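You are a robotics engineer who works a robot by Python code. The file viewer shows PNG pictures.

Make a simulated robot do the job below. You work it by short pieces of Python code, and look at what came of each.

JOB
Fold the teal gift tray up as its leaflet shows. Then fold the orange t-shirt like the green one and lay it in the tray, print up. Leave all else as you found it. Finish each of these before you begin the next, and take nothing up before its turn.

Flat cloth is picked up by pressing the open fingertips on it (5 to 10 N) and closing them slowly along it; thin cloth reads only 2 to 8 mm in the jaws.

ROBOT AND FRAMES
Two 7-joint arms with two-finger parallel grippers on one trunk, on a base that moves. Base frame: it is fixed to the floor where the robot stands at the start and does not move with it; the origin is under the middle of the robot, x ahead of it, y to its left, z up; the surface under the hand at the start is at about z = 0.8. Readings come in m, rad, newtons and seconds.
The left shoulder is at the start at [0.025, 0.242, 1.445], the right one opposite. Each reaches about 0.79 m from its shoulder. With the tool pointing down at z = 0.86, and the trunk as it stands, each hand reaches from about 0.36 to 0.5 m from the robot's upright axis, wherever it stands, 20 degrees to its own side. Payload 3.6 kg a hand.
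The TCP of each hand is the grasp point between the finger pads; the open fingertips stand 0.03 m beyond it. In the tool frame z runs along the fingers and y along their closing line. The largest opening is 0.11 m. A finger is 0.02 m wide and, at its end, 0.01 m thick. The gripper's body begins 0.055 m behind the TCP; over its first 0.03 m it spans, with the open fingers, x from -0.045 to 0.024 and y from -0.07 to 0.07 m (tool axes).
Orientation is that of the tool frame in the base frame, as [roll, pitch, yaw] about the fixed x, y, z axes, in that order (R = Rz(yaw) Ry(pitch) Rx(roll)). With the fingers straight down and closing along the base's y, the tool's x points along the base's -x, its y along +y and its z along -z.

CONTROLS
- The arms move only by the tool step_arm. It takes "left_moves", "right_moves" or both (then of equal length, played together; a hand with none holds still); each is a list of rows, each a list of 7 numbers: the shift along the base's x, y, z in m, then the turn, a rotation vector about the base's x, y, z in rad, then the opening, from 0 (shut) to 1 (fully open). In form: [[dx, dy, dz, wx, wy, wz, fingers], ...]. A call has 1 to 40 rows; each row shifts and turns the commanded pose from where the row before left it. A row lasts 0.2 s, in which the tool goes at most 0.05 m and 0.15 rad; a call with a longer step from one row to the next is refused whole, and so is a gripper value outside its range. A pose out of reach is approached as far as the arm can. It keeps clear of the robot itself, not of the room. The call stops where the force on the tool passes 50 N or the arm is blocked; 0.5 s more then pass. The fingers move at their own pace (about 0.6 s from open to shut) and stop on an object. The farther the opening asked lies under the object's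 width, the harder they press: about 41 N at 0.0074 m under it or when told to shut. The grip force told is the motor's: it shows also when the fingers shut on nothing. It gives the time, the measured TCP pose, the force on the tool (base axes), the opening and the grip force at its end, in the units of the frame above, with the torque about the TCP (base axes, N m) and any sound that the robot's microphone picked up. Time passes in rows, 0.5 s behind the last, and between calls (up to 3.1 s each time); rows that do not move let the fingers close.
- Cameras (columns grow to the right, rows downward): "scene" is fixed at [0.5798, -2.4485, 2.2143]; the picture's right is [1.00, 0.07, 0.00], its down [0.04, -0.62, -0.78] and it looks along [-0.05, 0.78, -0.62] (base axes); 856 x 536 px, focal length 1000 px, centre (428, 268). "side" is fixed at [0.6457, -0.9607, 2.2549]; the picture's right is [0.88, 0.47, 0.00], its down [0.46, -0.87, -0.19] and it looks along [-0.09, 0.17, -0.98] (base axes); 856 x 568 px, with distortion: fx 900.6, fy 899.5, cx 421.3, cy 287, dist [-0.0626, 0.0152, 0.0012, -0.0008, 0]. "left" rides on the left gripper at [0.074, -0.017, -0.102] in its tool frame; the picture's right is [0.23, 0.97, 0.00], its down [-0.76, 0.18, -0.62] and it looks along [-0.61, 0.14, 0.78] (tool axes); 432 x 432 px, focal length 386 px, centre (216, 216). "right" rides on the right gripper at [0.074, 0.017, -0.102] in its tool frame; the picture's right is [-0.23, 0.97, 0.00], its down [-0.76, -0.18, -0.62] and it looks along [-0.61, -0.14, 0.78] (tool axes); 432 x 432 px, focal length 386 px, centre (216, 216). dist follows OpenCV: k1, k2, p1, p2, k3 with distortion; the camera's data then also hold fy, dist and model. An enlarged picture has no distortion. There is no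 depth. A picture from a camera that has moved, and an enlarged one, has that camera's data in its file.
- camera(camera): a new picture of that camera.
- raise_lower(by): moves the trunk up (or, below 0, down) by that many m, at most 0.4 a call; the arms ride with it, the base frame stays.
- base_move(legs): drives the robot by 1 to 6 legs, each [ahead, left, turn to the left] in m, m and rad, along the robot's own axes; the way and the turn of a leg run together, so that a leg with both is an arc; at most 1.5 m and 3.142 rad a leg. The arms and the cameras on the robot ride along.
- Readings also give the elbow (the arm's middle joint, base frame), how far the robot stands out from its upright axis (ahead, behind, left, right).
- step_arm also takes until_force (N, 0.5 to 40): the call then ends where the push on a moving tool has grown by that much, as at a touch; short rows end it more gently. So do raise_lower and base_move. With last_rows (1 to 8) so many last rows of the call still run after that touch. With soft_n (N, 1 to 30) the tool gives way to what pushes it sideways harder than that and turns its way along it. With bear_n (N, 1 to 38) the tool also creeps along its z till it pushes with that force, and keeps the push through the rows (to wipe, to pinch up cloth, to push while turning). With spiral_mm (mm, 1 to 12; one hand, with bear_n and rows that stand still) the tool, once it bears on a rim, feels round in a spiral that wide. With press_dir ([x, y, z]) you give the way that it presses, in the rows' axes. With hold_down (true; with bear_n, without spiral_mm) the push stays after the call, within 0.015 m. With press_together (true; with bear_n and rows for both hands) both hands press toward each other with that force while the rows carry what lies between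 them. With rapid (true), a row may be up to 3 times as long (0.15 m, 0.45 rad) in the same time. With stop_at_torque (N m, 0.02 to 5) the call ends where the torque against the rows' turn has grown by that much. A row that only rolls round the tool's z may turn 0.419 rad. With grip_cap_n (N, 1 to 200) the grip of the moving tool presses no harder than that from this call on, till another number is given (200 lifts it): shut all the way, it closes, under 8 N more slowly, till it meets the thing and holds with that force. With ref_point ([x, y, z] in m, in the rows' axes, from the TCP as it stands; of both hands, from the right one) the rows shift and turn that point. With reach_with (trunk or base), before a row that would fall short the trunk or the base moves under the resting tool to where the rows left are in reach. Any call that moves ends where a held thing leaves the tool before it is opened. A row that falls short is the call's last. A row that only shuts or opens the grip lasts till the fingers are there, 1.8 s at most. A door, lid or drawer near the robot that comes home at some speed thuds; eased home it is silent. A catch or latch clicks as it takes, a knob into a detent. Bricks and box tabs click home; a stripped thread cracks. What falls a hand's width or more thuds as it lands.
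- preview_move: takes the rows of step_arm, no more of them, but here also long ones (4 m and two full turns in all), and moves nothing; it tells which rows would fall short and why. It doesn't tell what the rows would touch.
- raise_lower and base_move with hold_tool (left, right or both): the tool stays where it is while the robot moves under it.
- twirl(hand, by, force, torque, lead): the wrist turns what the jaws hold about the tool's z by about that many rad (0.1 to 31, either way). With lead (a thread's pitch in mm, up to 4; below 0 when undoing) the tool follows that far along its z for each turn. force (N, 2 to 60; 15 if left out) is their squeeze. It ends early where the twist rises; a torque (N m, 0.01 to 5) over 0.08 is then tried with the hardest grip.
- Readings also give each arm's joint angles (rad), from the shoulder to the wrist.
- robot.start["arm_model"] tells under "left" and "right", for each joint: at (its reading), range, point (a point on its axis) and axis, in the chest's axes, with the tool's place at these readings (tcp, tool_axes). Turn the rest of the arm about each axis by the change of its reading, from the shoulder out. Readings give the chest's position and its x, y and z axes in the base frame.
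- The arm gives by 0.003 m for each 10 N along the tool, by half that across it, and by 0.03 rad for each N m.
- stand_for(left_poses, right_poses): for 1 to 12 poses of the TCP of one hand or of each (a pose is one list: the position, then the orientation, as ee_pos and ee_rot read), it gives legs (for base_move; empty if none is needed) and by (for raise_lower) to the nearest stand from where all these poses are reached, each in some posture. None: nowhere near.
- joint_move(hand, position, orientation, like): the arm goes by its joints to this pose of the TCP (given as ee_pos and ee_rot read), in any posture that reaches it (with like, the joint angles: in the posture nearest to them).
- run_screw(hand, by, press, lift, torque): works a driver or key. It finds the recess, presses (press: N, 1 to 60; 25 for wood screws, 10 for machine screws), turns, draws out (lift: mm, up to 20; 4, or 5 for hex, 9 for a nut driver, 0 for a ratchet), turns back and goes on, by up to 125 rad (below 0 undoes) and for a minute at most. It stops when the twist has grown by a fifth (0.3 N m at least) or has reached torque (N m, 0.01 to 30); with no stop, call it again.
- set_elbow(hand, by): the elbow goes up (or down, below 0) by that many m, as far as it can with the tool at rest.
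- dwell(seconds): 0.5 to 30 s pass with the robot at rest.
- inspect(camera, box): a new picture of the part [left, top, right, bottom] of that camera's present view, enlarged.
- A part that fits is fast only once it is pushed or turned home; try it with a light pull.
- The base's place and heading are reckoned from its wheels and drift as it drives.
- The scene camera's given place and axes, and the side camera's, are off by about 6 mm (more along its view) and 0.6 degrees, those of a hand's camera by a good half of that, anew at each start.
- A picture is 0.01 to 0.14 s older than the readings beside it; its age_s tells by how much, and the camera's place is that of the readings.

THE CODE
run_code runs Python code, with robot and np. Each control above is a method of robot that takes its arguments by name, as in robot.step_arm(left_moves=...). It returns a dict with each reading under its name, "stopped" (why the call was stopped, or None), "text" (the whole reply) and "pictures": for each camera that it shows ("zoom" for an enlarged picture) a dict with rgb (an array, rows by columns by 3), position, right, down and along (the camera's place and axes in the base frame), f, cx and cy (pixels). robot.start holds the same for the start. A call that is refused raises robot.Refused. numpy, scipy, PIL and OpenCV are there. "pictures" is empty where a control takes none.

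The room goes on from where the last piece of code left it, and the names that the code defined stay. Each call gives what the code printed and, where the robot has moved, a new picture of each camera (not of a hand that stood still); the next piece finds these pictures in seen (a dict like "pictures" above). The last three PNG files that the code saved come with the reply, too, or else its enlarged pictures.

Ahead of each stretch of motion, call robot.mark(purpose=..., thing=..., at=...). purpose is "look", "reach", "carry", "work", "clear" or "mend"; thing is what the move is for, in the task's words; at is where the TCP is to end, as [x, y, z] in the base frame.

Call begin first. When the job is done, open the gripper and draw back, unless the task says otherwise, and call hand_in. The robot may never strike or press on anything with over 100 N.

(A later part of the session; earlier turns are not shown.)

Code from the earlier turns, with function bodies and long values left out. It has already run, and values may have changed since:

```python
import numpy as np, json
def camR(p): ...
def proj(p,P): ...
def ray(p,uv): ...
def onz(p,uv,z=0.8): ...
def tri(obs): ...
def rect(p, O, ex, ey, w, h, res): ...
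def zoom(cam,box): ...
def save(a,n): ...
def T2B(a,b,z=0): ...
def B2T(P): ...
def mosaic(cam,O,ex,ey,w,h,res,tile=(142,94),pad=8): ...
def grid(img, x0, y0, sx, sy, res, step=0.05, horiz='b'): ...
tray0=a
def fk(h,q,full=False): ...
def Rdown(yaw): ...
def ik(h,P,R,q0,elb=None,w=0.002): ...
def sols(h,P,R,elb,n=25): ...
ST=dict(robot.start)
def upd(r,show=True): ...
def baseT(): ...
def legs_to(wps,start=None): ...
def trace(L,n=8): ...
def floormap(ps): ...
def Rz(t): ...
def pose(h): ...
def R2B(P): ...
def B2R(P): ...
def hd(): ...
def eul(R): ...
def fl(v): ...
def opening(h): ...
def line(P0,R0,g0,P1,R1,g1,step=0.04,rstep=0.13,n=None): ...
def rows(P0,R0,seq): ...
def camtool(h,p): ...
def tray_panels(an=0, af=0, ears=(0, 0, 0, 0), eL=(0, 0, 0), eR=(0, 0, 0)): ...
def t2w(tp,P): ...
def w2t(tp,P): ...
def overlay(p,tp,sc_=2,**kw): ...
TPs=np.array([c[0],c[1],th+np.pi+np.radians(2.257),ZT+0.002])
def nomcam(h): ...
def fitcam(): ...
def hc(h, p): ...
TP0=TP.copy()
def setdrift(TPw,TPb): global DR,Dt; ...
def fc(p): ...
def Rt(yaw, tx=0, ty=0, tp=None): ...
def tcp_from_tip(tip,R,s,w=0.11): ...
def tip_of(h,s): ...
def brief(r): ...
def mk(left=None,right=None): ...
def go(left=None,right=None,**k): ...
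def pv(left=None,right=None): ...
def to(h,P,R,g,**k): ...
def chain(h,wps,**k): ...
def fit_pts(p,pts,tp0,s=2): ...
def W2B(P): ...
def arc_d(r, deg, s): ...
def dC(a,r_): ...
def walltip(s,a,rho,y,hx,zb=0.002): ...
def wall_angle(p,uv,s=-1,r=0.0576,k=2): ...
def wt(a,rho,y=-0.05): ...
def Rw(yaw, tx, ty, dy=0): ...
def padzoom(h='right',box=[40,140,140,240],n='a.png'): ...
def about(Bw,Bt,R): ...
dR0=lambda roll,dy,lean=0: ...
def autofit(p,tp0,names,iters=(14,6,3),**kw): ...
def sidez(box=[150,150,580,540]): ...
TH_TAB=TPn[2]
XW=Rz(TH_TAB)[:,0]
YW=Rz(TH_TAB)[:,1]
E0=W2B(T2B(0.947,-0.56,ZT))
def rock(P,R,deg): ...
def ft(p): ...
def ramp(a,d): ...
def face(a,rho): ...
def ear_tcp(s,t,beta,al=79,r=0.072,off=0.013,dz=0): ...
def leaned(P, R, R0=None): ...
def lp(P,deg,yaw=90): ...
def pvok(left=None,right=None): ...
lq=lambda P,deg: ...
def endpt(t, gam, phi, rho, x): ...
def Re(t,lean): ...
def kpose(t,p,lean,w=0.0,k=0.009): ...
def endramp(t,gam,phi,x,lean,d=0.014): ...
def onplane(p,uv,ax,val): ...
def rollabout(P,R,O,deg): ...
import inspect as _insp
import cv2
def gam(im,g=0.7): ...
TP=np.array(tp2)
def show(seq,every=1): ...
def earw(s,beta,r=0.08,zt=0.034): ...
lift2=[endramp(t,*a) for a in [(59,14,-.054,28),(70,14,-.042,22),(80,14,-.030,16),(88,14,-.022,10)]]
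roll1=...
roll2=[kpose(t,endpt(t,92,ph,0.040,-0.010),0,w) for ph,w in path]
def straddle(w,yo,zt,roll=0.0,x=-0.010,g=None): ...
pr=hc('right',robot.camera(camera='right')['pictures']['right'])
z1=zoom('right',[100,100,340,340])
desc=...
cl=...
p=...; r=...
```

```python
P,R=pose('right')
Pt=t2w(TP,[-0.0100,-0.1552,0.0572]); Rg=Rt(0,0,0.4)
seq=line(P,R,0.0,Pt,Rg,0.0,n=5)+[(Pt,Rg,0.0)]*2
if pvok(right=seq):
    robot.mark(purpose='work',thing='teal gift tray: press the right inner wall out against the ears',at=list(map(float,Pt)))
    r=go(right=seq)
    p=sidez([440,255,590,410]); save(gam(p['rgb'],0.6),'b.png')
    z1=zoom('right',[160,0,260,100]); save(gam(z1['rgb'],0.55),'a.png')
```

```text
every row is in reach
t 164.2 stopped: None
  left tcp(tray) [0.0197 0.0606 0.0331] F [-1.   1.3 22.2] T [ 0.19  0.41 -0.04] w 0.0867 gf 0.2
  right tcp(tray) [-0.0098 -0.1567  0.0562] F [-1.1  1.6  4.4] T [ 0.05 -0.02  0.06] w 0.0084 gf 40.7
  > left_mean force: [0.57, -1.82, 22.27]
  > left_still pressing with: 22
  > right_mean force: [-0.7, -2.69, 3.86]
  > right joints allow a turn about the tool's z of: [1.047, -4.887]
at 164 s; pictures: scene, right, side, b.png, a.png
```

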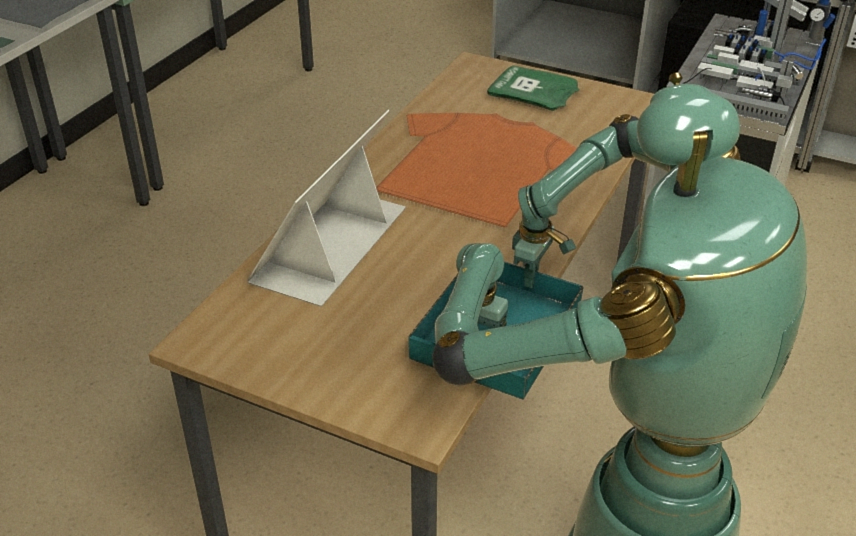

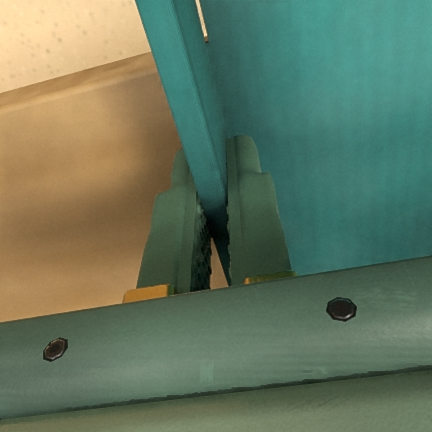

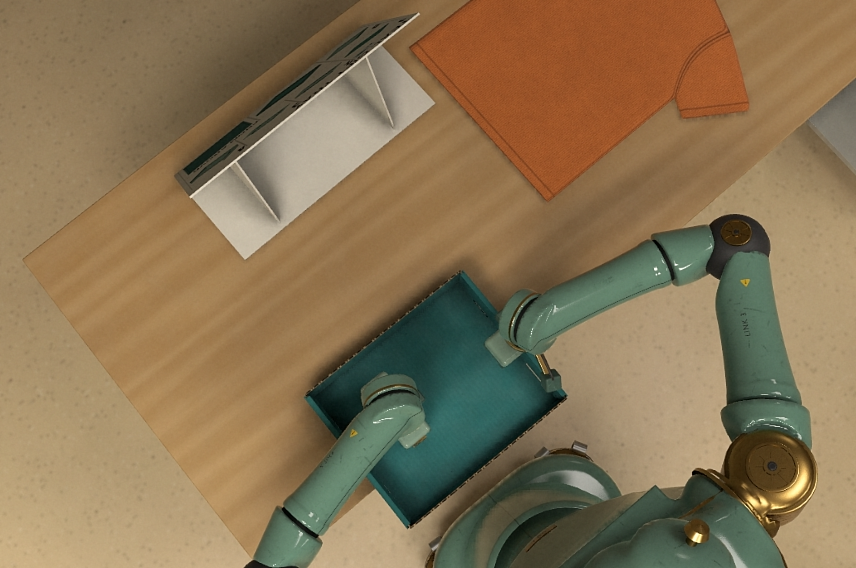

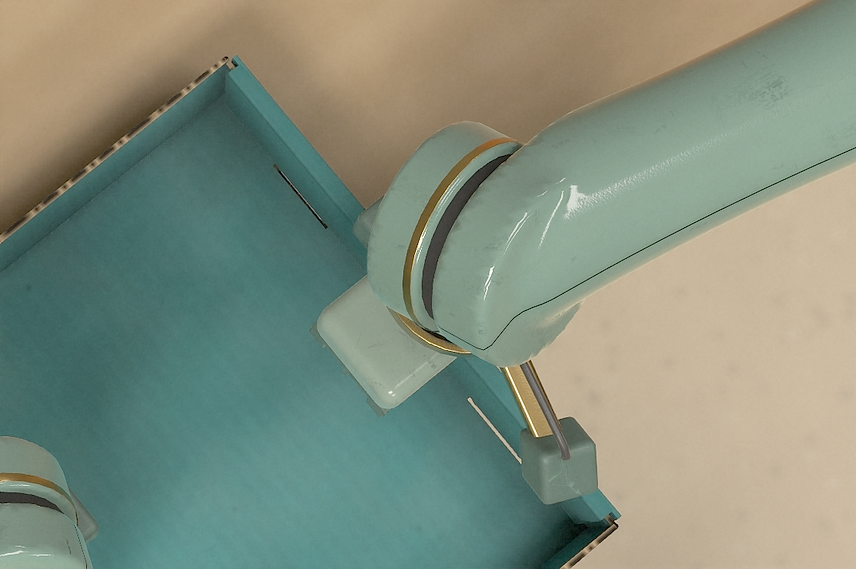

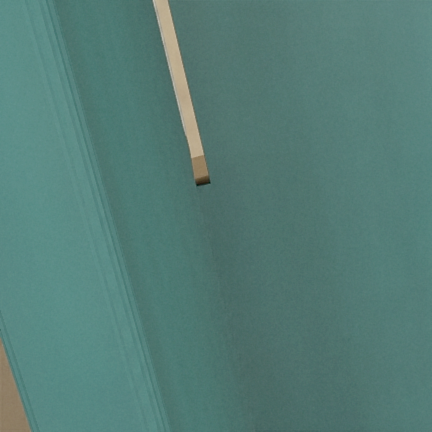

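```python
P,R=pose('right')
robot.mark(purpose='work',thing='teal gift tray: press the right rolled wall down so its tabs drop into the slots',at=list(map(float,P+[0,0,-0.003])))
r=robot.step_arm(right_moves=[[0,0,0,0,0,0,0.0]]*6,bear_n=38); upd(r,False); brief(r)
z4=zoom('scene',[500,245,610,320]); save(gam(z4['rgb'],0.6),'c.png')
```

```text
t 165.9 stopped: None
  left tcp(tray) [0.0196 0.0607 0.0331] F [ 3.7  0.  22.9] T [ 0.16  0.51 -0.03] w 0.0867 gf 0.1
  right tcp(tray) [-0.0098 -0.1564  0.0551] F [-3.8 -3.3 37.9] T [-0.22  0.25  0.1 ] w 0.0087 gf 41.0
  > left_mean force: [-2.5, 0.66, 20.81]
  > left_still pressing with: 22
  > right_mean force: [4.12, 1.35, 32.06]
  > right joints allow a turn about the tool's z of: [1.047, -4.887]
  > heard: click, click
at 166 s; pictures: scene, side, c.png
```

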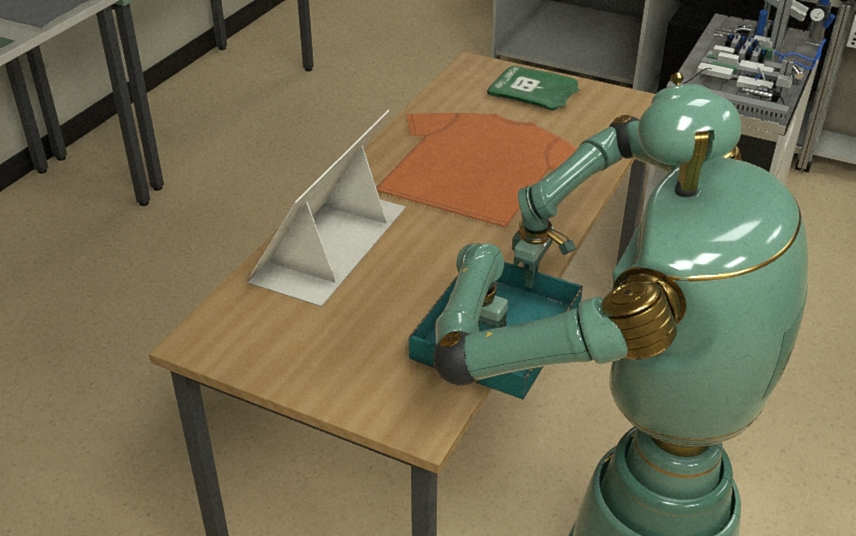

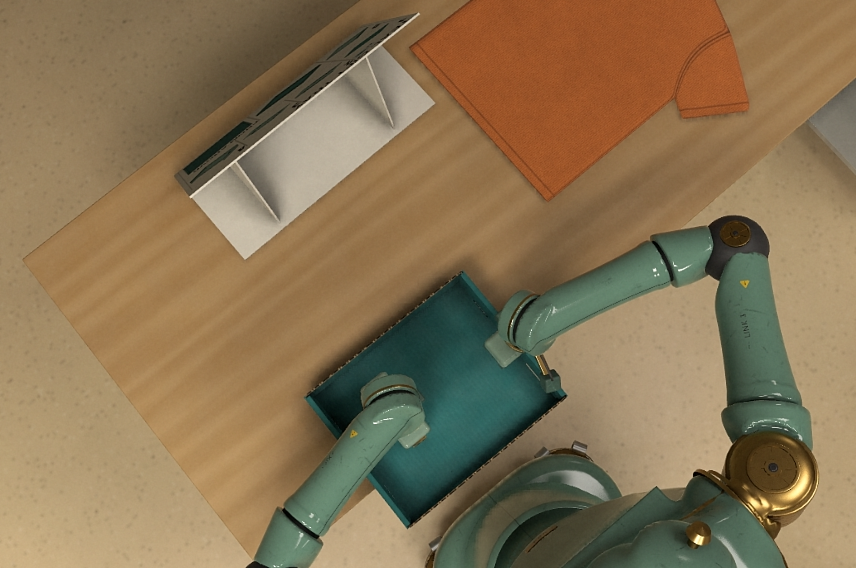

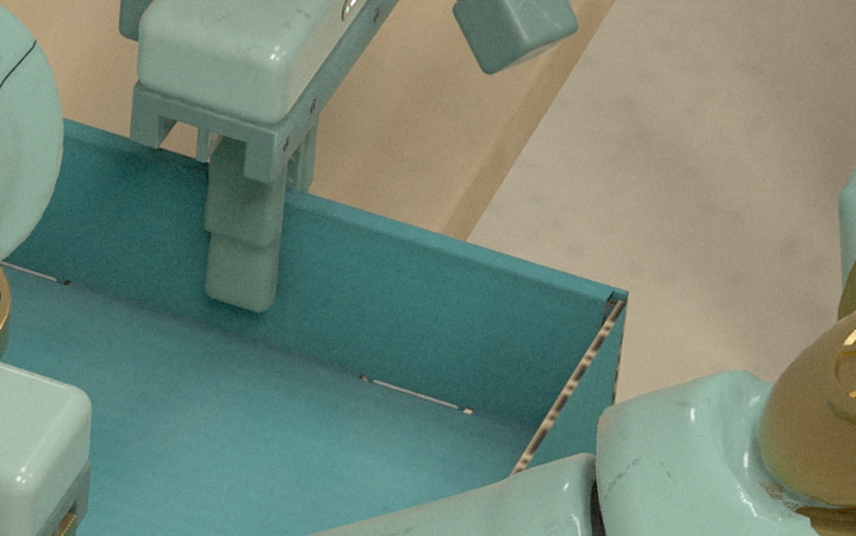

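```python
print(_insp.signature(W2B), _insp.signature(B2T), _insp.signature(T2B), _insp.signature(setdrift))
print('DR',DR,'Dt',Dt)
print('tray0',tray0,'TPs',TPs,'TP0',TP0)
def B2W(P):
    # inverse of W2B by linear solve
    o=W2B(np.zeros(3)); M=np.array([W2B(e)-o for e in np.eye(3)]).T
    return np.linalg.solve(M,np.asarray(P,float)-o)
print('tray now (a,b)',B2T(B2W([TP[0],TP[1],TP[3]])))
print('tray at start',B2T(np.array([TPs[0],TPs[1],0.795])))
print('base',baseT(), B2T(B2W([*ST['robot x, y, heading'][:2],0.8])))
print(XW,YW,TH_TAB,E0, B2T(B2W(E0)))
```

```text
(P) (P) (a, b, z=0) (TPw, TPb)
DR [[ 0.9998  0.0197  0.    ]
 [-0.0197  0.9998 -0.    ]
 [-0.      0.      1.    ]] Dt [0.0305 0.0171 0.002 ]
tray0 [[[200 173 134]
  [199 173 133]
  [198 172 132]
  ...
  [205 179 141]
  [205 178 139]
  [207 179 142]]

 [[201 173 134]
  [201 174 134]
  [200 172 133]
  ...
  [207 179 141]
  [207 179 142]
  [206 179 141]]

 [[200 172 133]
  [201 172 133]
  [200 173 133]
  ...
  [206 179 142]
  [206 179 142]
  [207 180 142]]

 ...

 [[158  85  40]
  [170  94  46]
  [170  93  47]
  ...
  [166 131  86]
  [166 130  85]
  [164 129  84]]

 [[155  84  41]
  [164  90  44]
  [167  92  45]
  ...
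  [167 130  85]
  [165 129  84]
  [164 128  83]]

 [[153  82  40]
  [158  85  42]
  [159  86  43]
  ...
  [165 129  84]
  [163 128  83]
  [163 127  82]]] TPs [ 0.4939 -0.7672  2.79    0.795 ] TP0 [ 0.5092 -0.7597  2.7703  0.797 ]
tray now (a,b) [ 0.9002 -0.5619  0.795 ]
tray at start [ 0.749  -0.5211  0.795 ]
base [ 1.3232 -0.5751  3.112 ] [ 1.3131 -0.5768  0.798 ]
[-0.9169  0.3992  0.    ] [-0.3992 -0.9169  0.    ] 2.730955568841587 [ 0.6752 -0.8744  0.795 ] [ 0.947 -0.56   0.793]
at 166 s; pictures: none, as the robot has not moved
```

```python
XW=np.array(XW);YW=np.array(YW)
PL,RL=pose('left'); PR,RR=pose('right')
d=0.120*XW-0.028*YW
up=np.array([0,0,1.0])
Rseq=[(PR+0.0102*up,RR,0.0)]*2+[(PR+0.0102*up+f*d,RR,0.0) for f in (0.08,0.28,0.55,0.80,0.95,1.0)]
Lg=t2w(TP,[0.150,0.150,0.150])
Lseq=[(PL+0.030*up,RL,0.8),(PL+0.070*up+0.005*XW,RL,0.75)]+line(PL+0.070*up+0.005*XW,RL,0.75,PL+0.100*up+0.035*XW+0.02*YW,RL,0.65,n=2)
Lseq+=line(Lseq[-1][0],RL,0.65,Lg,RL,0.4,n=4)
print(len(Lseq),len(Rseq))
if pvok(left=Lseq,right=Rseq):
    robot.mark(purpose='carry',thing='teal gift tray: slide it fully back onto the table',at=list(map(float,PR+d)))
    r=go(left=Lseq,right=Rseq)
```

```text
8 8
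every row is in reach
t 168.1 stopped: None
  left tcp(tray) [0.1493 0.1511 0.1403] F [-0.1 -0.2 -0.1] T [ 0.02 -0.01 -0.01] w 0.0435 gf 0.0
  right tcp(tray) [ 0.1105 -0.1825  0.0548] F [-2.7  0.2 10.3] T [0.09 0.61 0.09] w 0.0087 gf 40.8
  > left joints allow a turn about the tool's z of: [3.316, -3.491]
  > right joints allow a turn about the tool's z of: [1.571, -4.538]
at 168 s; pictures: scene, right, left, side
```

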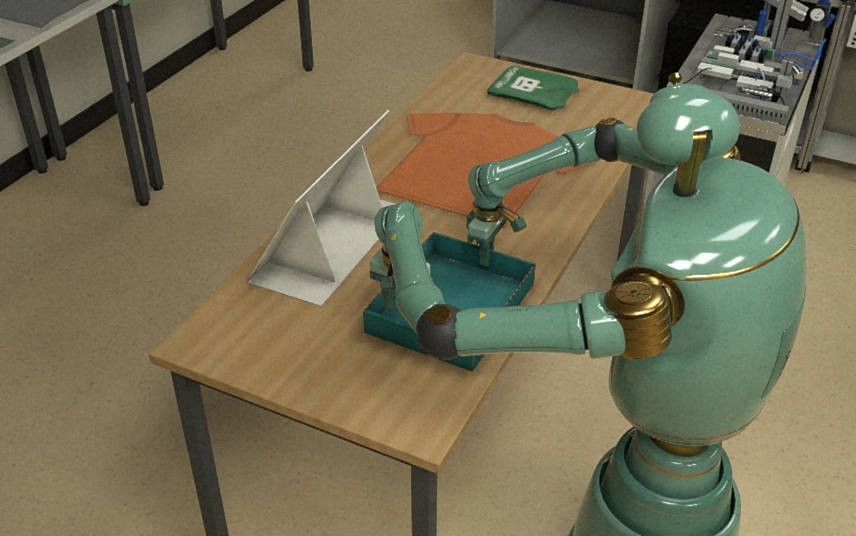

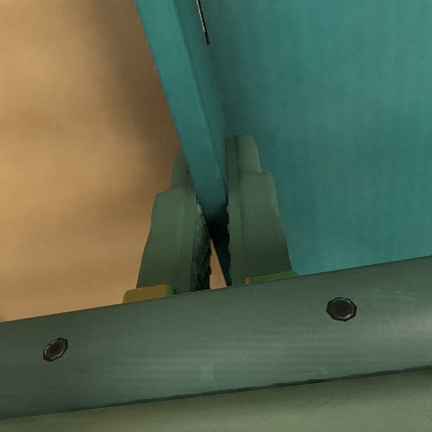

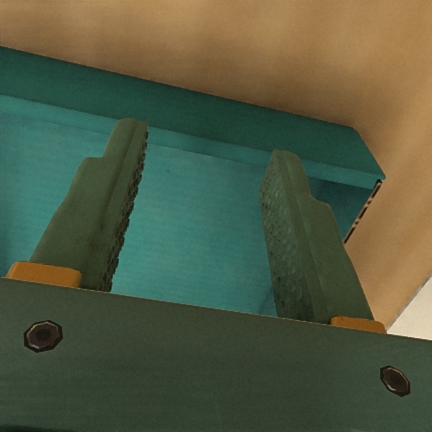

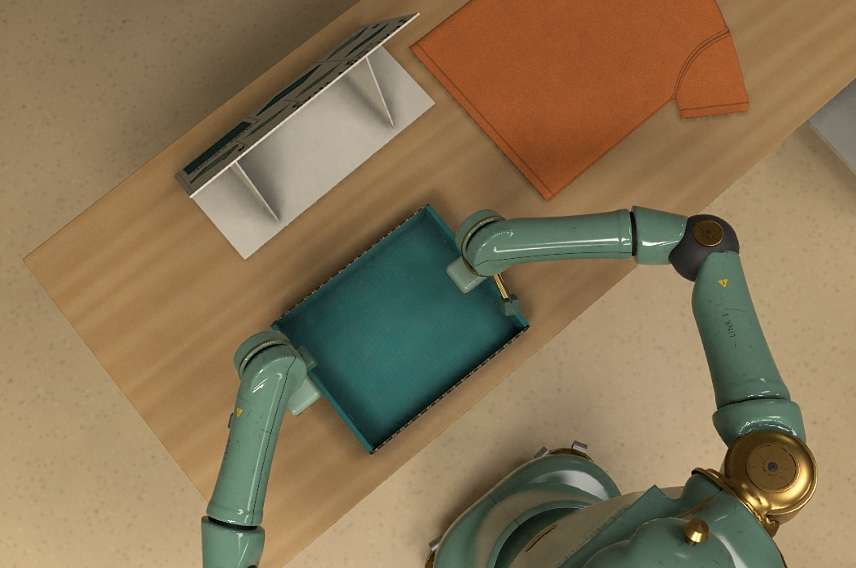

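```python
PR,RR=pose('right')
Pg=t2w(TP,[0.068,-0.185,0.145])
seq=[(PR+0.003*up,RR,0.35),(PR+0.004*up,RR,0.35),(PR+0.026*up,RR,0.35),(PR+0.062*up,RR,0.35)]
seq+=line(PR+0.062*up,RR,0.35,Pg,Rt(90),0.4,rstep=0.145)
if pvok(right=seq):
    robot.mark(purpose='clear',thing='teal gift tray: let go of the finished tray',at=list(map(float,Pg)))
    r=go(right=seq,grip_cap_n=200)
    p=sidez([260,190,540,465]); save(gam(p['rgb'],0.65),'b.png')
    z4=zoom('scene',[350,220,550,380]); save(gam(z4['rgb'],0.65),'c.png')
```

```text
every row is in reach
t 172.2 stopped: None
  left tcp(tray) [0.1504 0.1509 0.1398] F [ 0.4 -0.1 -0.2] T [ 0.01  0.06 -0.01] w 0.0435 gf 0.1
  right tcp(tray) [ 0.0679 -0.1865  0.1421] F [-0.2 -0.1  0. ] T [ 0.01 -0.   -0.01] w 0.0447 gf 0.1
  > right joints allow a turn about the tool's z of: [2.967, -3.491]
at 172 s; pictures: scene, right, side, b.png, c.png
```

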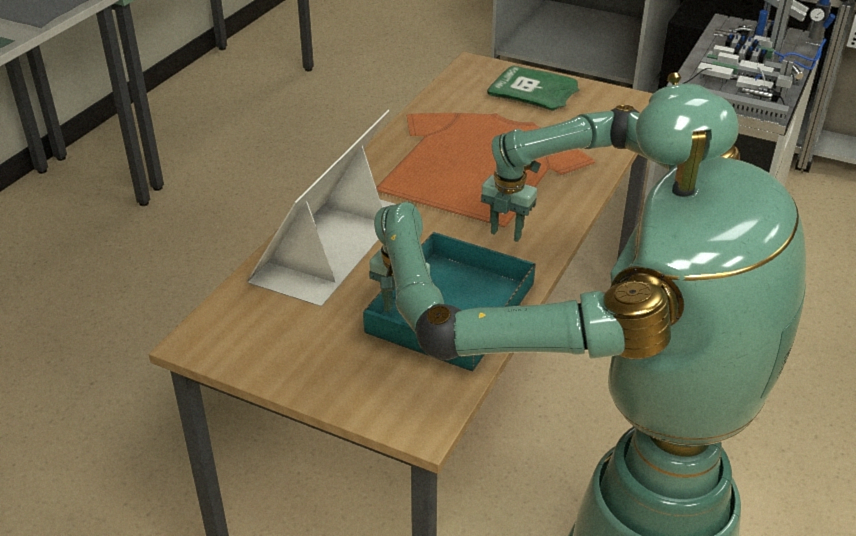

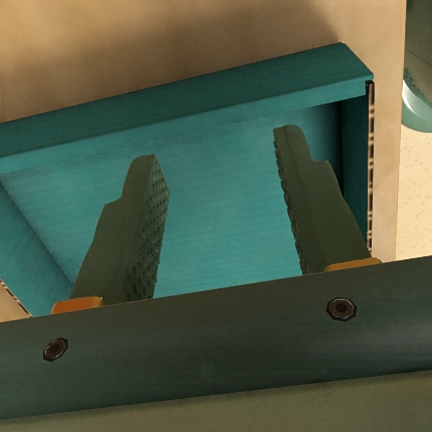

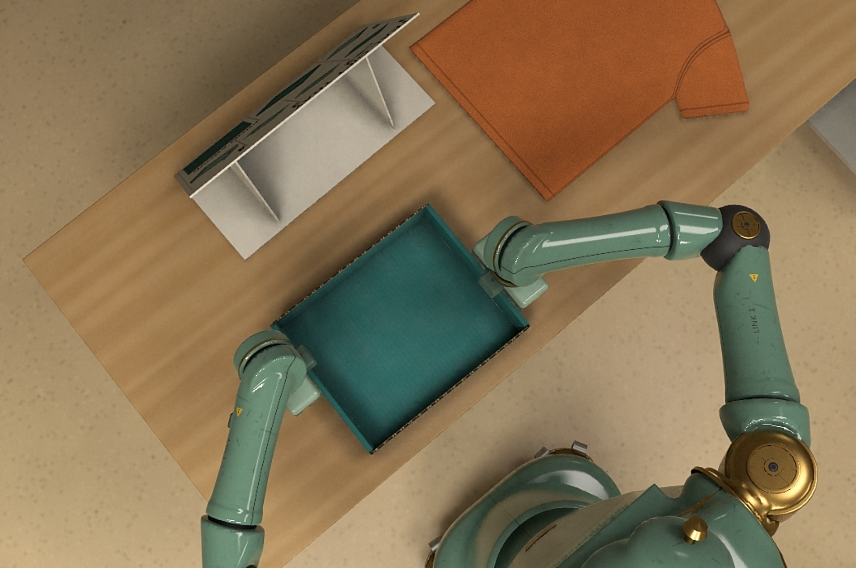

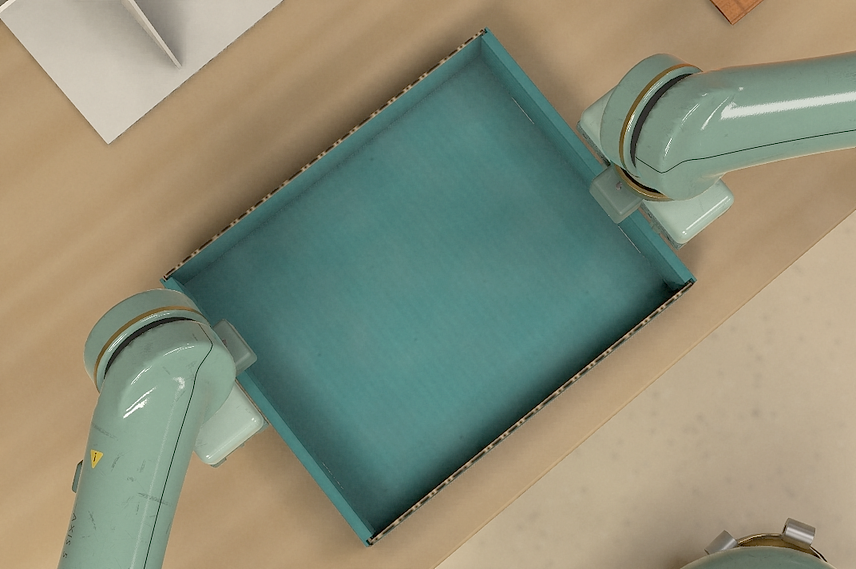

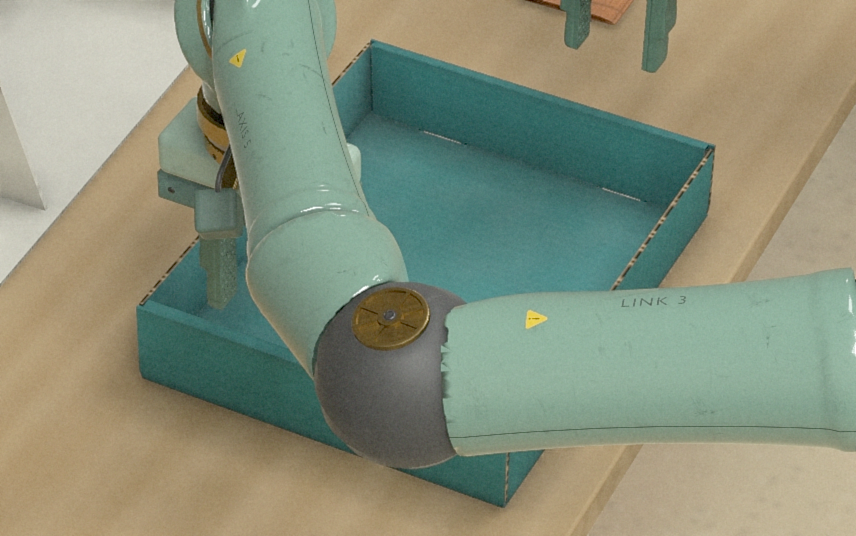

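```python
z4=zoom('scene',[470,50,600,125]); save(gam(z4['rgb'],0.8),'a.png')
z5=zoom('scene',[370,90,610,235]); save(z5['rgb'],'b.png')
z6=zoom('side',[600,0,780,125]); save(z6['rgb'],'c.png')
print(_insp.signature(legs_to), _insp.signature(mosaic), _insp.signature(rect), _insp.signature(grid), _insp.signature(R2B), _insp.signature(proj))
print(ST['stands out'], ST['chest position'])
```

```text
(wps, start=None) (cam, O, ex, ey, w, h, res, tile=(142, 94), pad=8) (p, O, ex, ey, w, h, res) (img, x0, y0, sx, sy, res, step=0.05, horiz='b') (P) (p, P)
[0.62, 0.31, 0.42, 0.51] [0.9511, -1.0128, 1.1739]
at 172 s; pictures: a.png, b.png, c.png
```

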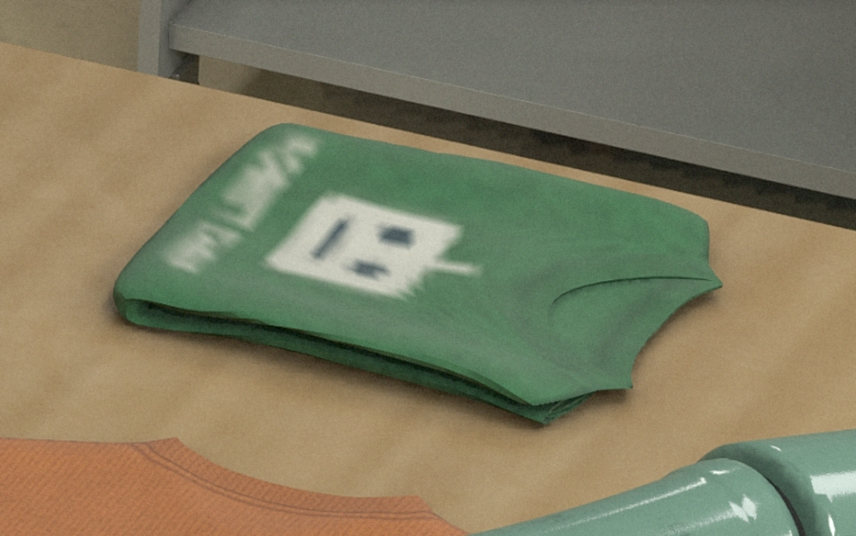

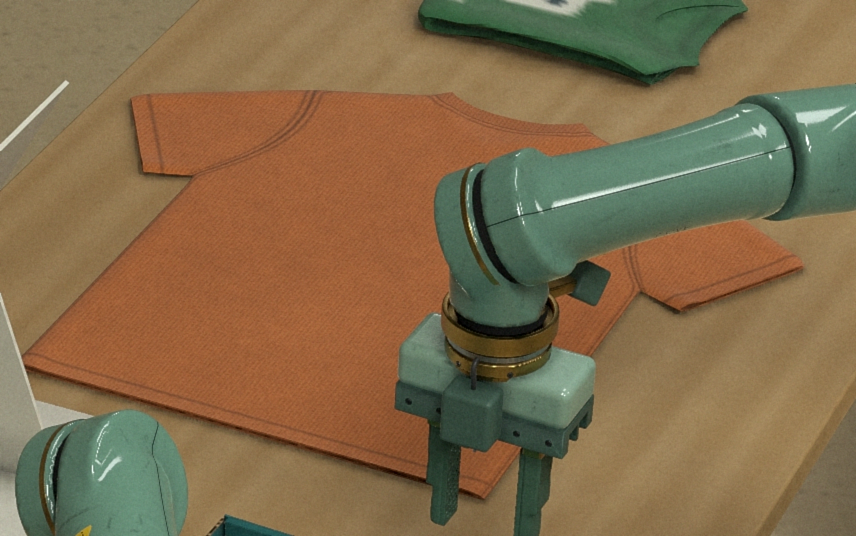

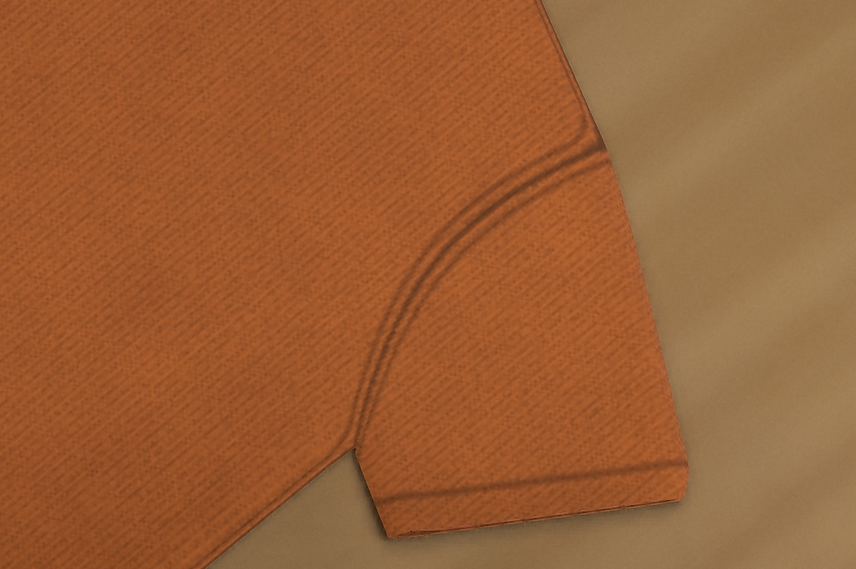

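```python
TPtray_w=B2W([*(np.array(TP[:2])+d[:2]),TP[3]]); print('tray a,b',B2T(TPtray_w))
robot.mark(purpose='reach',thing='orange t-shirt: drive in front of it',at=list(map(float,W2B(T2B(0.84,0.16,0.94)))))
r=robot.base_move(legs=[[0.0,-0.557,0.0095]]); upd(r,False); print(r['text'])
print(baseT())
```

```text
tray a,b [ 0.7802 -0.5339  0.795 ]
clock: 175.8
left_ee_pos: [0.6532, -0.4306, 0.9365]
left_ee_rot: [-3.14, 0.002, -1.977]
left_ft_force: [-0.4, 0.2, -0.2]
left_ft_torque: [-0.02, -0.06, -0.01]
left_grip_width: 0.0435
left_grip_force: 0.1
left_joint angles: [1.501, 0.438, -1.347, 1.384, 2.021, -2.028, 0.012]
left_elbow: [0.7541, -0.7021, 1.11]
right_ee_pos: [0.8624, -0.1536, 0.9391]
right_ee_rot: [-3.138, 0.002, 1.159]
right_ft_force: [0.0, 0.0, 0.2]
right_ft_torque: [-0.02, 0.0, 0.01]
right_grip_width: 0.0447
right_grip_force: 0.0
right_joint angles: [1.438, 0.761, -1.326, 1.861, 2.063, -2.046, 0.188]
right_elbow: [1.1082, 0.0009, 1.1069]
trunk travel left (down, up): [-0.287, 0.476]
robot x, y, heading: [1.2243, -0.5262, 2.738]
stands out: [0.62, 0.31, 0.42, 0.51]
chest position: [1.173, -0.5016, 1.174]
chest axes: [[-0.9085, 0.3862, -0.1597], [-0.3911, -0.9203, -0.0006], [-0.1472, 0.0619, 0.9872]]
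[ 1.3324 -0.02    3.129 ]
at 176 s; pictures: scene, right, left, side
```

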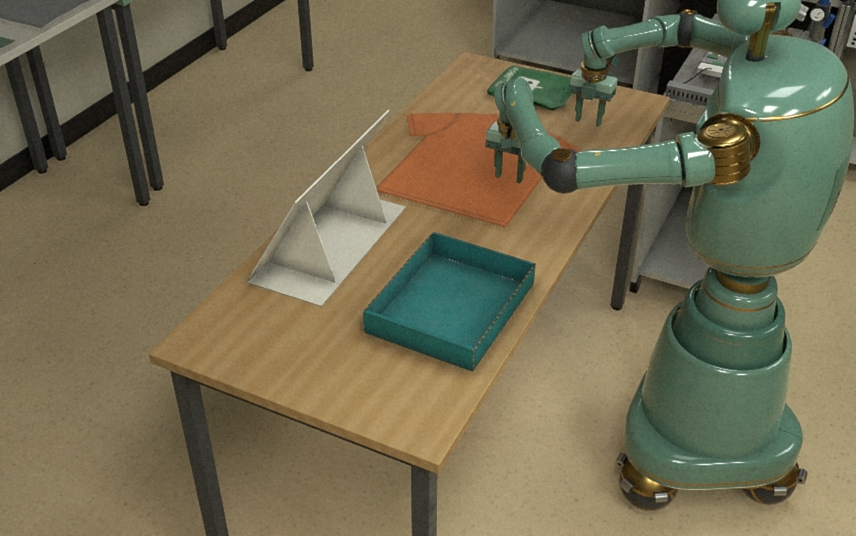

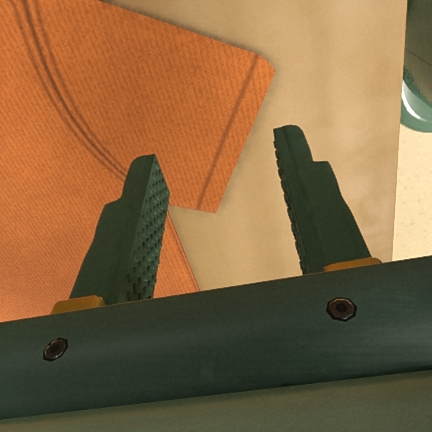

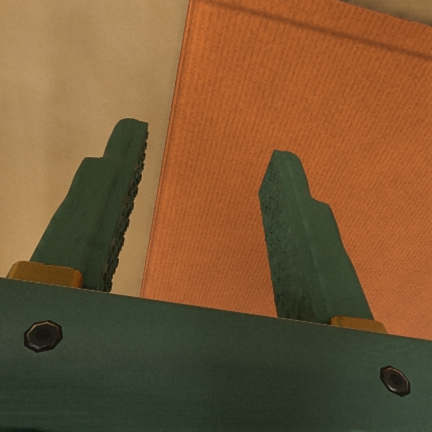

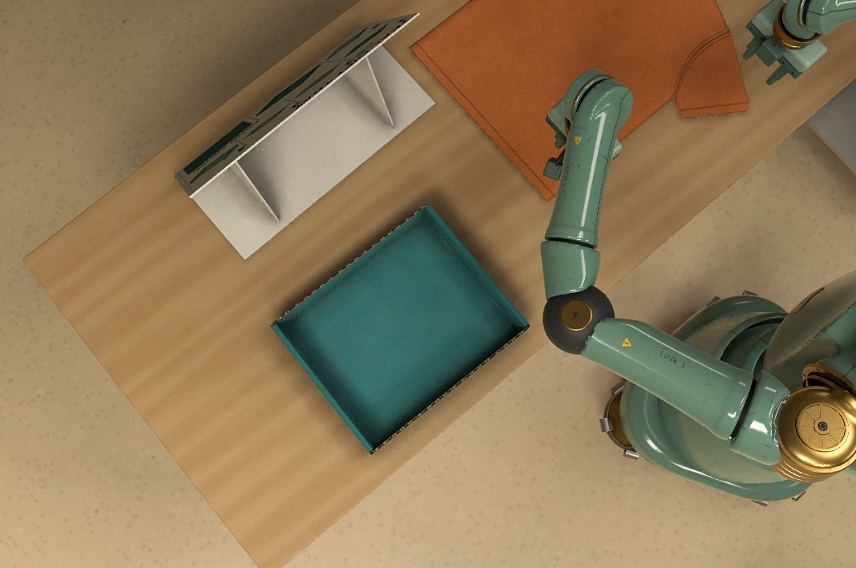

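```python
pl=hc('left',seen['left']); pr=hc('right',seen['right'])
ZC=0.799
def ab(P): return np.round(B2T(B2W(P))[:2],4)
print('right: sleeve up corner',ab(onz(pr,(276,63),ZC)),'low corner',ab(onz(pr,(217,212),ZC)),'side edge',ab(onz(pr,(174,225),ZC)),ab(onz(pr,(199,293),ZC)))
print('right: table edge',[ab(onz(pr,uv,0.795)) for uv in [(405,2),(399,130),(393,258)]])
print('left: side edge',[ab(onz(pl,uv,ZC)) for uv in [(190,2),(165,160),(142,297)]],'hem',[ab(onz(pl,uv,ZC)) for uv in [(345,1),(431,26)]])
sd_=seen['side']
def abw(uv,z=0.797): return np.round(B2T(onz(sd_,uv,z))[:2],4)
print('side: sleeve up',abw((749.5,110.5)),'low',abw((682,117.5)),'armpit',abw((675,99)),'hem corner',abw((549,200)),'far hem',abw((410,47)),'edge',[abw(uv,0.793) for uv in [(283,567),(640,264),(855,85)]])
z6=zoom('right',[160,20,320,240]); save(z6['rgb'],'a.png')
z7=zoom('left',[140,0,300,160]); save(z7['rgb'],'b.png')
```

```text
right: sleeve up corner [0.866  0.1716] low corner [0.8051 0.0676] side edge [0.7678 0.0624] [ 0.7661 -0.0241]
right: table edge [array([0.9414, 0.187 ]), array([0.9429, 0.1061]), array([ 0.9451, -0.0217])]
left: side edge [array([ 0.7678, -0.1906]), array([ 0.7661, -0.0929]), array([0.7648, 0.0543])] hem [array([ 0.6888, -0.2099]), array([ 0.638 , -0.2096])]
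side: sleeve up [0.8687 0.1768] low [0.8031 0.076 ] armpit [0.7704 0.0899] hem corner [ 0.7677 -0.2002] far hem [ 0.4033 -0.2029] edge [array([ 0.9507, -0.9137]), array([ 0.9477, -0.1549]), array([0.9535, 0.3601])]
at 176 s; pictures: a.png, b.png
```

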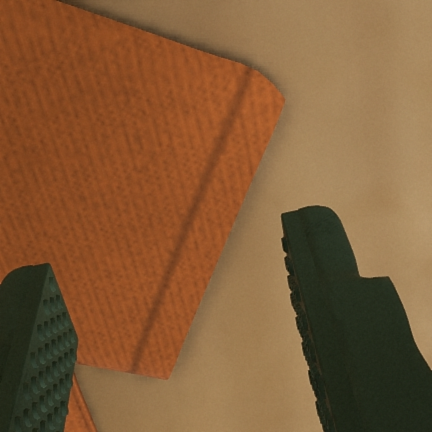

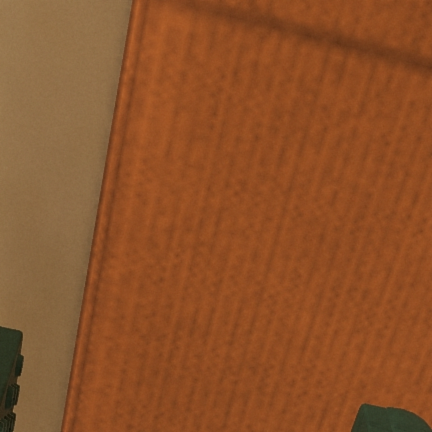

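```python
# table frame -> present reported frame, kept as origin + heading
def setS(pairs):
    global SO,SA,SB,STH
    A=np.array([p[0] for p in pairs],float); B=np.array([p[1][:2] for p in pairs],float)
    a0=A.mean(0); b0=B.mean(0); H=(A-a0).T@(B-b0); th_=np.arctan2(H[0,1]-H[1,0],H[0,0]+H[1,1])
    SA=np.array([np.cos(th_),np.sin(th_),0]); SB=np.array([-np.sin(th_),np.cos(th_),0])
    SO=np.array([*b0,0])-a0[0]*SA-a0[1]*SB; STH=th_+np.pi
setS([((a,b),W2B(T2B(a-0.003-0.009*b,b-0.002+0.009*(a-0.8),0.793))) for a,b in [(0.6,-0.3),(0.9,-0.3),(0.9,0.3),(0.6,0.3)]])
def S(a,b,z): return SO+a*SA+b*SB+np.array([0,0,z])
def iS(P): P=np.asarray(P,float); return np.array([(P-SO)@SA,(P-SO)@SB,P[2]])
def RS(yaw,tx=0,ty=0): return Rt(yaw,tx,ty,tp=[0,0,STH,0])
def st(r=None):
    if r is not None: print('t',r['clock'],'stopped',r['stopped'],[l for l in r['text'].split('\n') if any(k in l for k in ('heard','short','reach','stopped','left the','slip'))])
    for h in ('left','right'):
        P,R=pose(h); F=np.array(ST[h+'_ft_force'])
        print(' ',h,'tip(a,b,z)',np.round(iS(P+0.03*R[:,2]),4),'F(a,b,z)',np.round([F@SA,F@SB,F[2]],1),'w',ST[h+'_grip_width'],'gf',ST[h+'_grip_force'])
    x,y,hh=ST['robot x, y, heading']; print('  base',np.round(iS([x,y,0])[:2],3),round(np.degrees(hh-STH),1))
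def run(left=None,right=None,**k):
    r=robot.step_arm(**mk(left,right),**k); upd(r,False); st(r); return r
def TT(a,b,zt,yaw,w,tx=0,ty=0):
    R=RS(yaw,tx,ty); return (S(a,b,zt)-0.03*R[:,2],R,w/0.11)
st()
print('corner by hand cams',iS(onz(pr,(276,63),ZC)),iS(onz(pr,(217,212),ZC)),iS(onz(pl,(190,2),ZC)),iS(onz(pl,(345,1),ZC)))
C1=np.array([0.769,-0.207]); u1=np.array([-1,1])/2**.5
C2=np.array([0.871,0.174]); u2=np.array([-0.975,-0.22])
w0=0.042
c1=C1+u1*(0.013+w0/2); c2=C2+u2*(0.015+w0/2)
Lp=TT(*c1,0.816,-135,w0); Rp=TT(*c2,0.816,103,w0)
for P,R,g in (Lp,Rp): print([np.round(iS(P+R@np.array([0,s*w0/2,0.03])),3) for s in (1,-1)])
Ls=line(*pose('left'),opening('left'),*Lp,n=7); Rs=line(*pose('right'),opening('right'),*Rp,n=7)
G1=C1+u1*(0.013+w0-0.003); G2=C2+u2*(0.015+w0-0.003); print(G1,G2)
D=0.202; fl_=0.588+D+0.098
def foldpath(G,fl,y0,y1,n=12,z0=0.815,zend=0.816,k=0.8):
    out=[]; r=G[0]-fl
    for i in range(1,n+1):
        s=i/n; th_=np.pi*s
        out.append(TT(fl+r*np.cos(th_),G[1],z0+(zend-z0)*s+k*abs(r)*np.sin(th_),y0+(y1-y0)*s,0))
    return out
Ld=[TT(G1[0]+D*s,G1[1],0.815,-135,0) for s in np.linspace(0,1,8)]; Rd=[TT(G2[0]+D*s,G2[1],0.815,103,0) for s in np.linspace(0,1,8)]
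Lf=foldpath(G1+[D,0],fl_,-135,-45); Rf=foldpath(G2+[D,0],fl_,103,77)
print(pvok(Ls+Ld+Lf,Rs+Rd+Rf))
```

```text
left tip(a,b,z) [ 0.7513 -0.1594  0.9065] F(a,b,z) [-0.4  0.  -0.2] w 0.0435 gf 0.1
  right tip(a,b,z) [0.8354 0.1772 0.9091] F(a,b,z) [0.  0.  0.2] w 0.0447 gf 0.0
  base [ 1.314 -0.024] -0.1
corner by hand cams [0.8706 0.173  0.799 ] [0.8087 0.0696 0.799 ] [ 0.7691 -0.1883  0.799 ] [ 0.6899 -0.2069  0.799 ]
[array([ 0.73 , -0.168,  0.816]), array([ 0.76 , -0.198,  0.816])]
[array([0.856, 0.171, 0.816]), array([0.815, 0.161, 0.816])]
[ 0.7322 -0.1702] [0.8184 0.1621]
every row is in reach
True
at 176 s; pictures: scene, side
```

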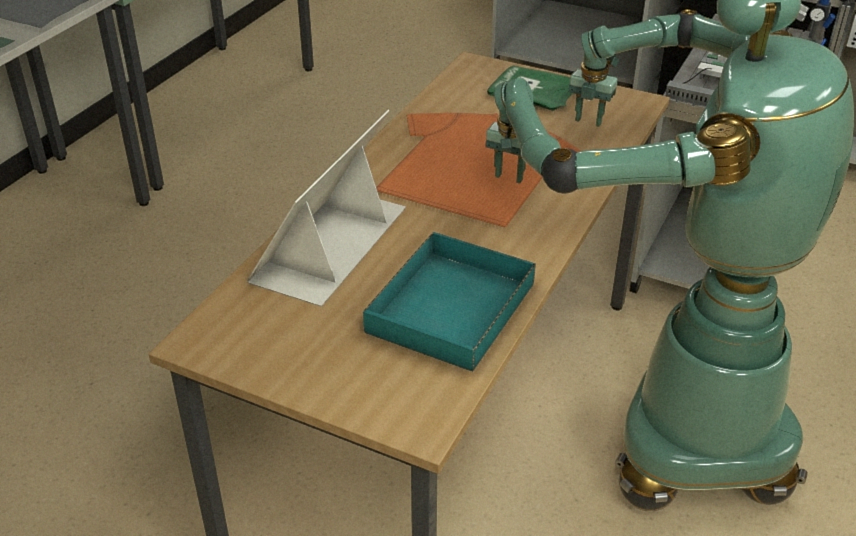

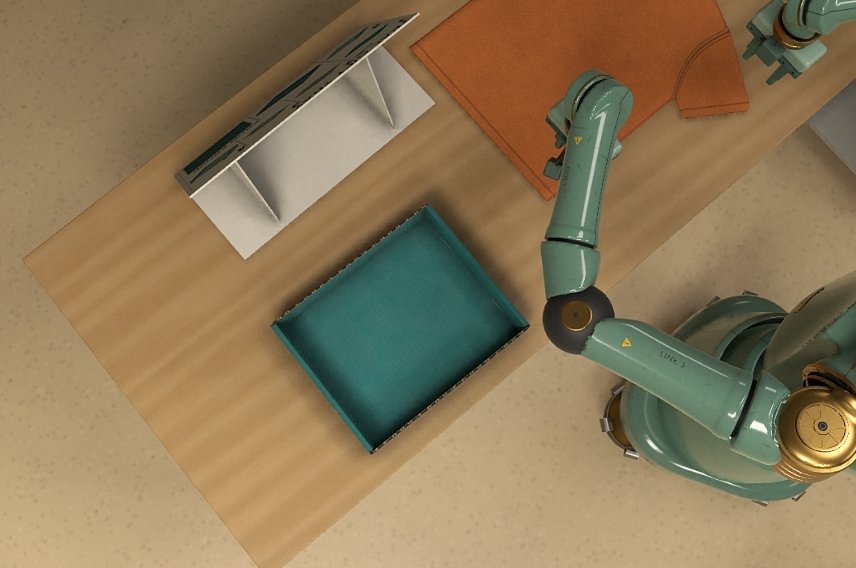

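```python
robot.mark(purpose='reach',thing='orange t-shirt: near hem corner and near sleeve',at=list(map(float,Lp[0])))
r=run(Ls,Rs)
```

```text
t 178.4 stopped None []
  left tip(a,b,z) [ 0.7464 -0.1824  0.8168] F(a,b,z) [-0.1  0.2 -0.1] w 0.0435 gf 0.1
  right tip(a,b,z) [0.836  0.1666 0.8154] F(a,b,z) [-0.2  0.   0.3] w 0.0417 gf 0.1
  base [ 1.314 -0.025] -0.1
at 178 s; pictures: scene, right, left, side
```

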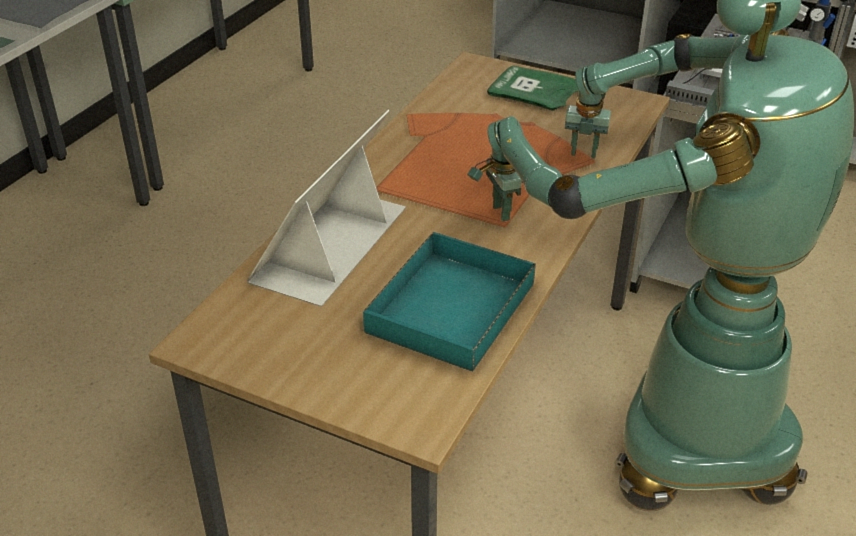

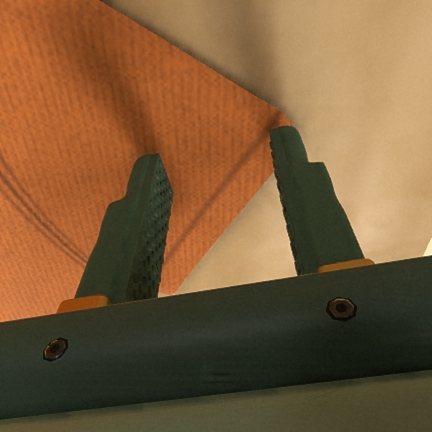

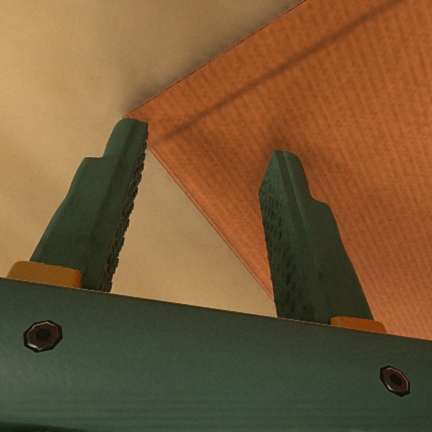

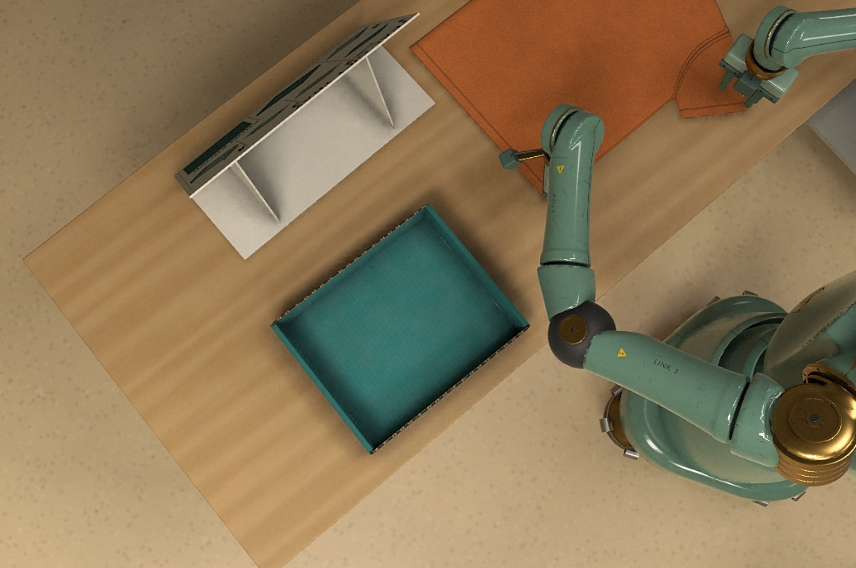

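```python
pl=hc('left',seen['left']); pr=hc('right',seen['right'])
print('corner L',iS(onz(pl,(122,117),0.801)),'R',iS(onz(pr,(297,127),0.801)))
def pinch(uL,uR,pre=(None,None),F=8,npre=5,stepw=0.006):
    rowsd={}
    for h,u,p0 in (('left',uL,pre[0]),('right',uR,pre[1])):
        if u is None: continue
        w=ST[h+'_grip_width']; U=u[0]*SA+u[1]*SB
        p0=np.zeros(3) if p0 is None else p0[0]*SA+p0[1]*SB
        rr=[[*p0,0,0,0,w/0.11]]+[[0,0,0,0,0,0,w/0.11]]*(npre-1)
        rowsd[h]=(rr,w,U)
    r=robot.step_arm(**{h+'_moves':[list(map(float,x)) for x in v[0]] for h,v in rowsd.items()},bear_n=F); upd(r,False); st(r)
    n=int(np.ceil((max(v[1] for v in rowsd.values())-0.013)/stepw))
    kw={}
    for h,(rr,w,U) in rowsd.items():
        ws=list(np.linspace(w,0.013,n+1)[1:])+[0.0,0.0,0.0]; dw=(w-0.013)/n
        sh=[dw/2]*n+[0.003,0,0]
        kw[h+'_moves']=[[*map(float,U*s),0,0,0,float(x/0.11)] for s,x in zip(sh,ws)]
    r=robot.step_arm(**kw,bear_n=F); upd(r,False); st(r); return r
robot.mark(purpose='work',thing='orange t-shirt: pinch up the near hem corner and the near sleeve',at=list(map(float,S(*G1,0.832))))
r=pinch(u1,u2,pre=(u1*0.001,u2*0.001))
```

```text
corner L [ 0.7694 -0.2071  0.801 ] R [0.8678 0.1746 0.801 ]
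t 180.0 stopped None []
  left tip(a,b,z) [ 0.7458 -0.1818  0.8013] F(a,b,z) [-0.3  0.1  0.4] w 0.0435 gf 0.1
  right tip(a,b,z) [0.835  0.1664 0.8015] F(a,b,z) [-0.4 -0.2  1. ] w 0.0417 gf 0.0
  base [ 1.314 -0.025] -0.1
t 182.1 stopped None []
  left tip(a,b,z) [ 0.7323 -0.1692  0.7998] F(a,b,z) [ 1.  -1.8  8.6] w 0.0018 gf 41.6
  right tip(a,b,z) [0.8192 0.1618 0.8009] F(a,b,z) [1.9 0.3 6.9] w 0.0024 gf 41.0
  base [ 1.314 -0.025] -0.1
at 182 s; pictures: scene, right, left, side
```

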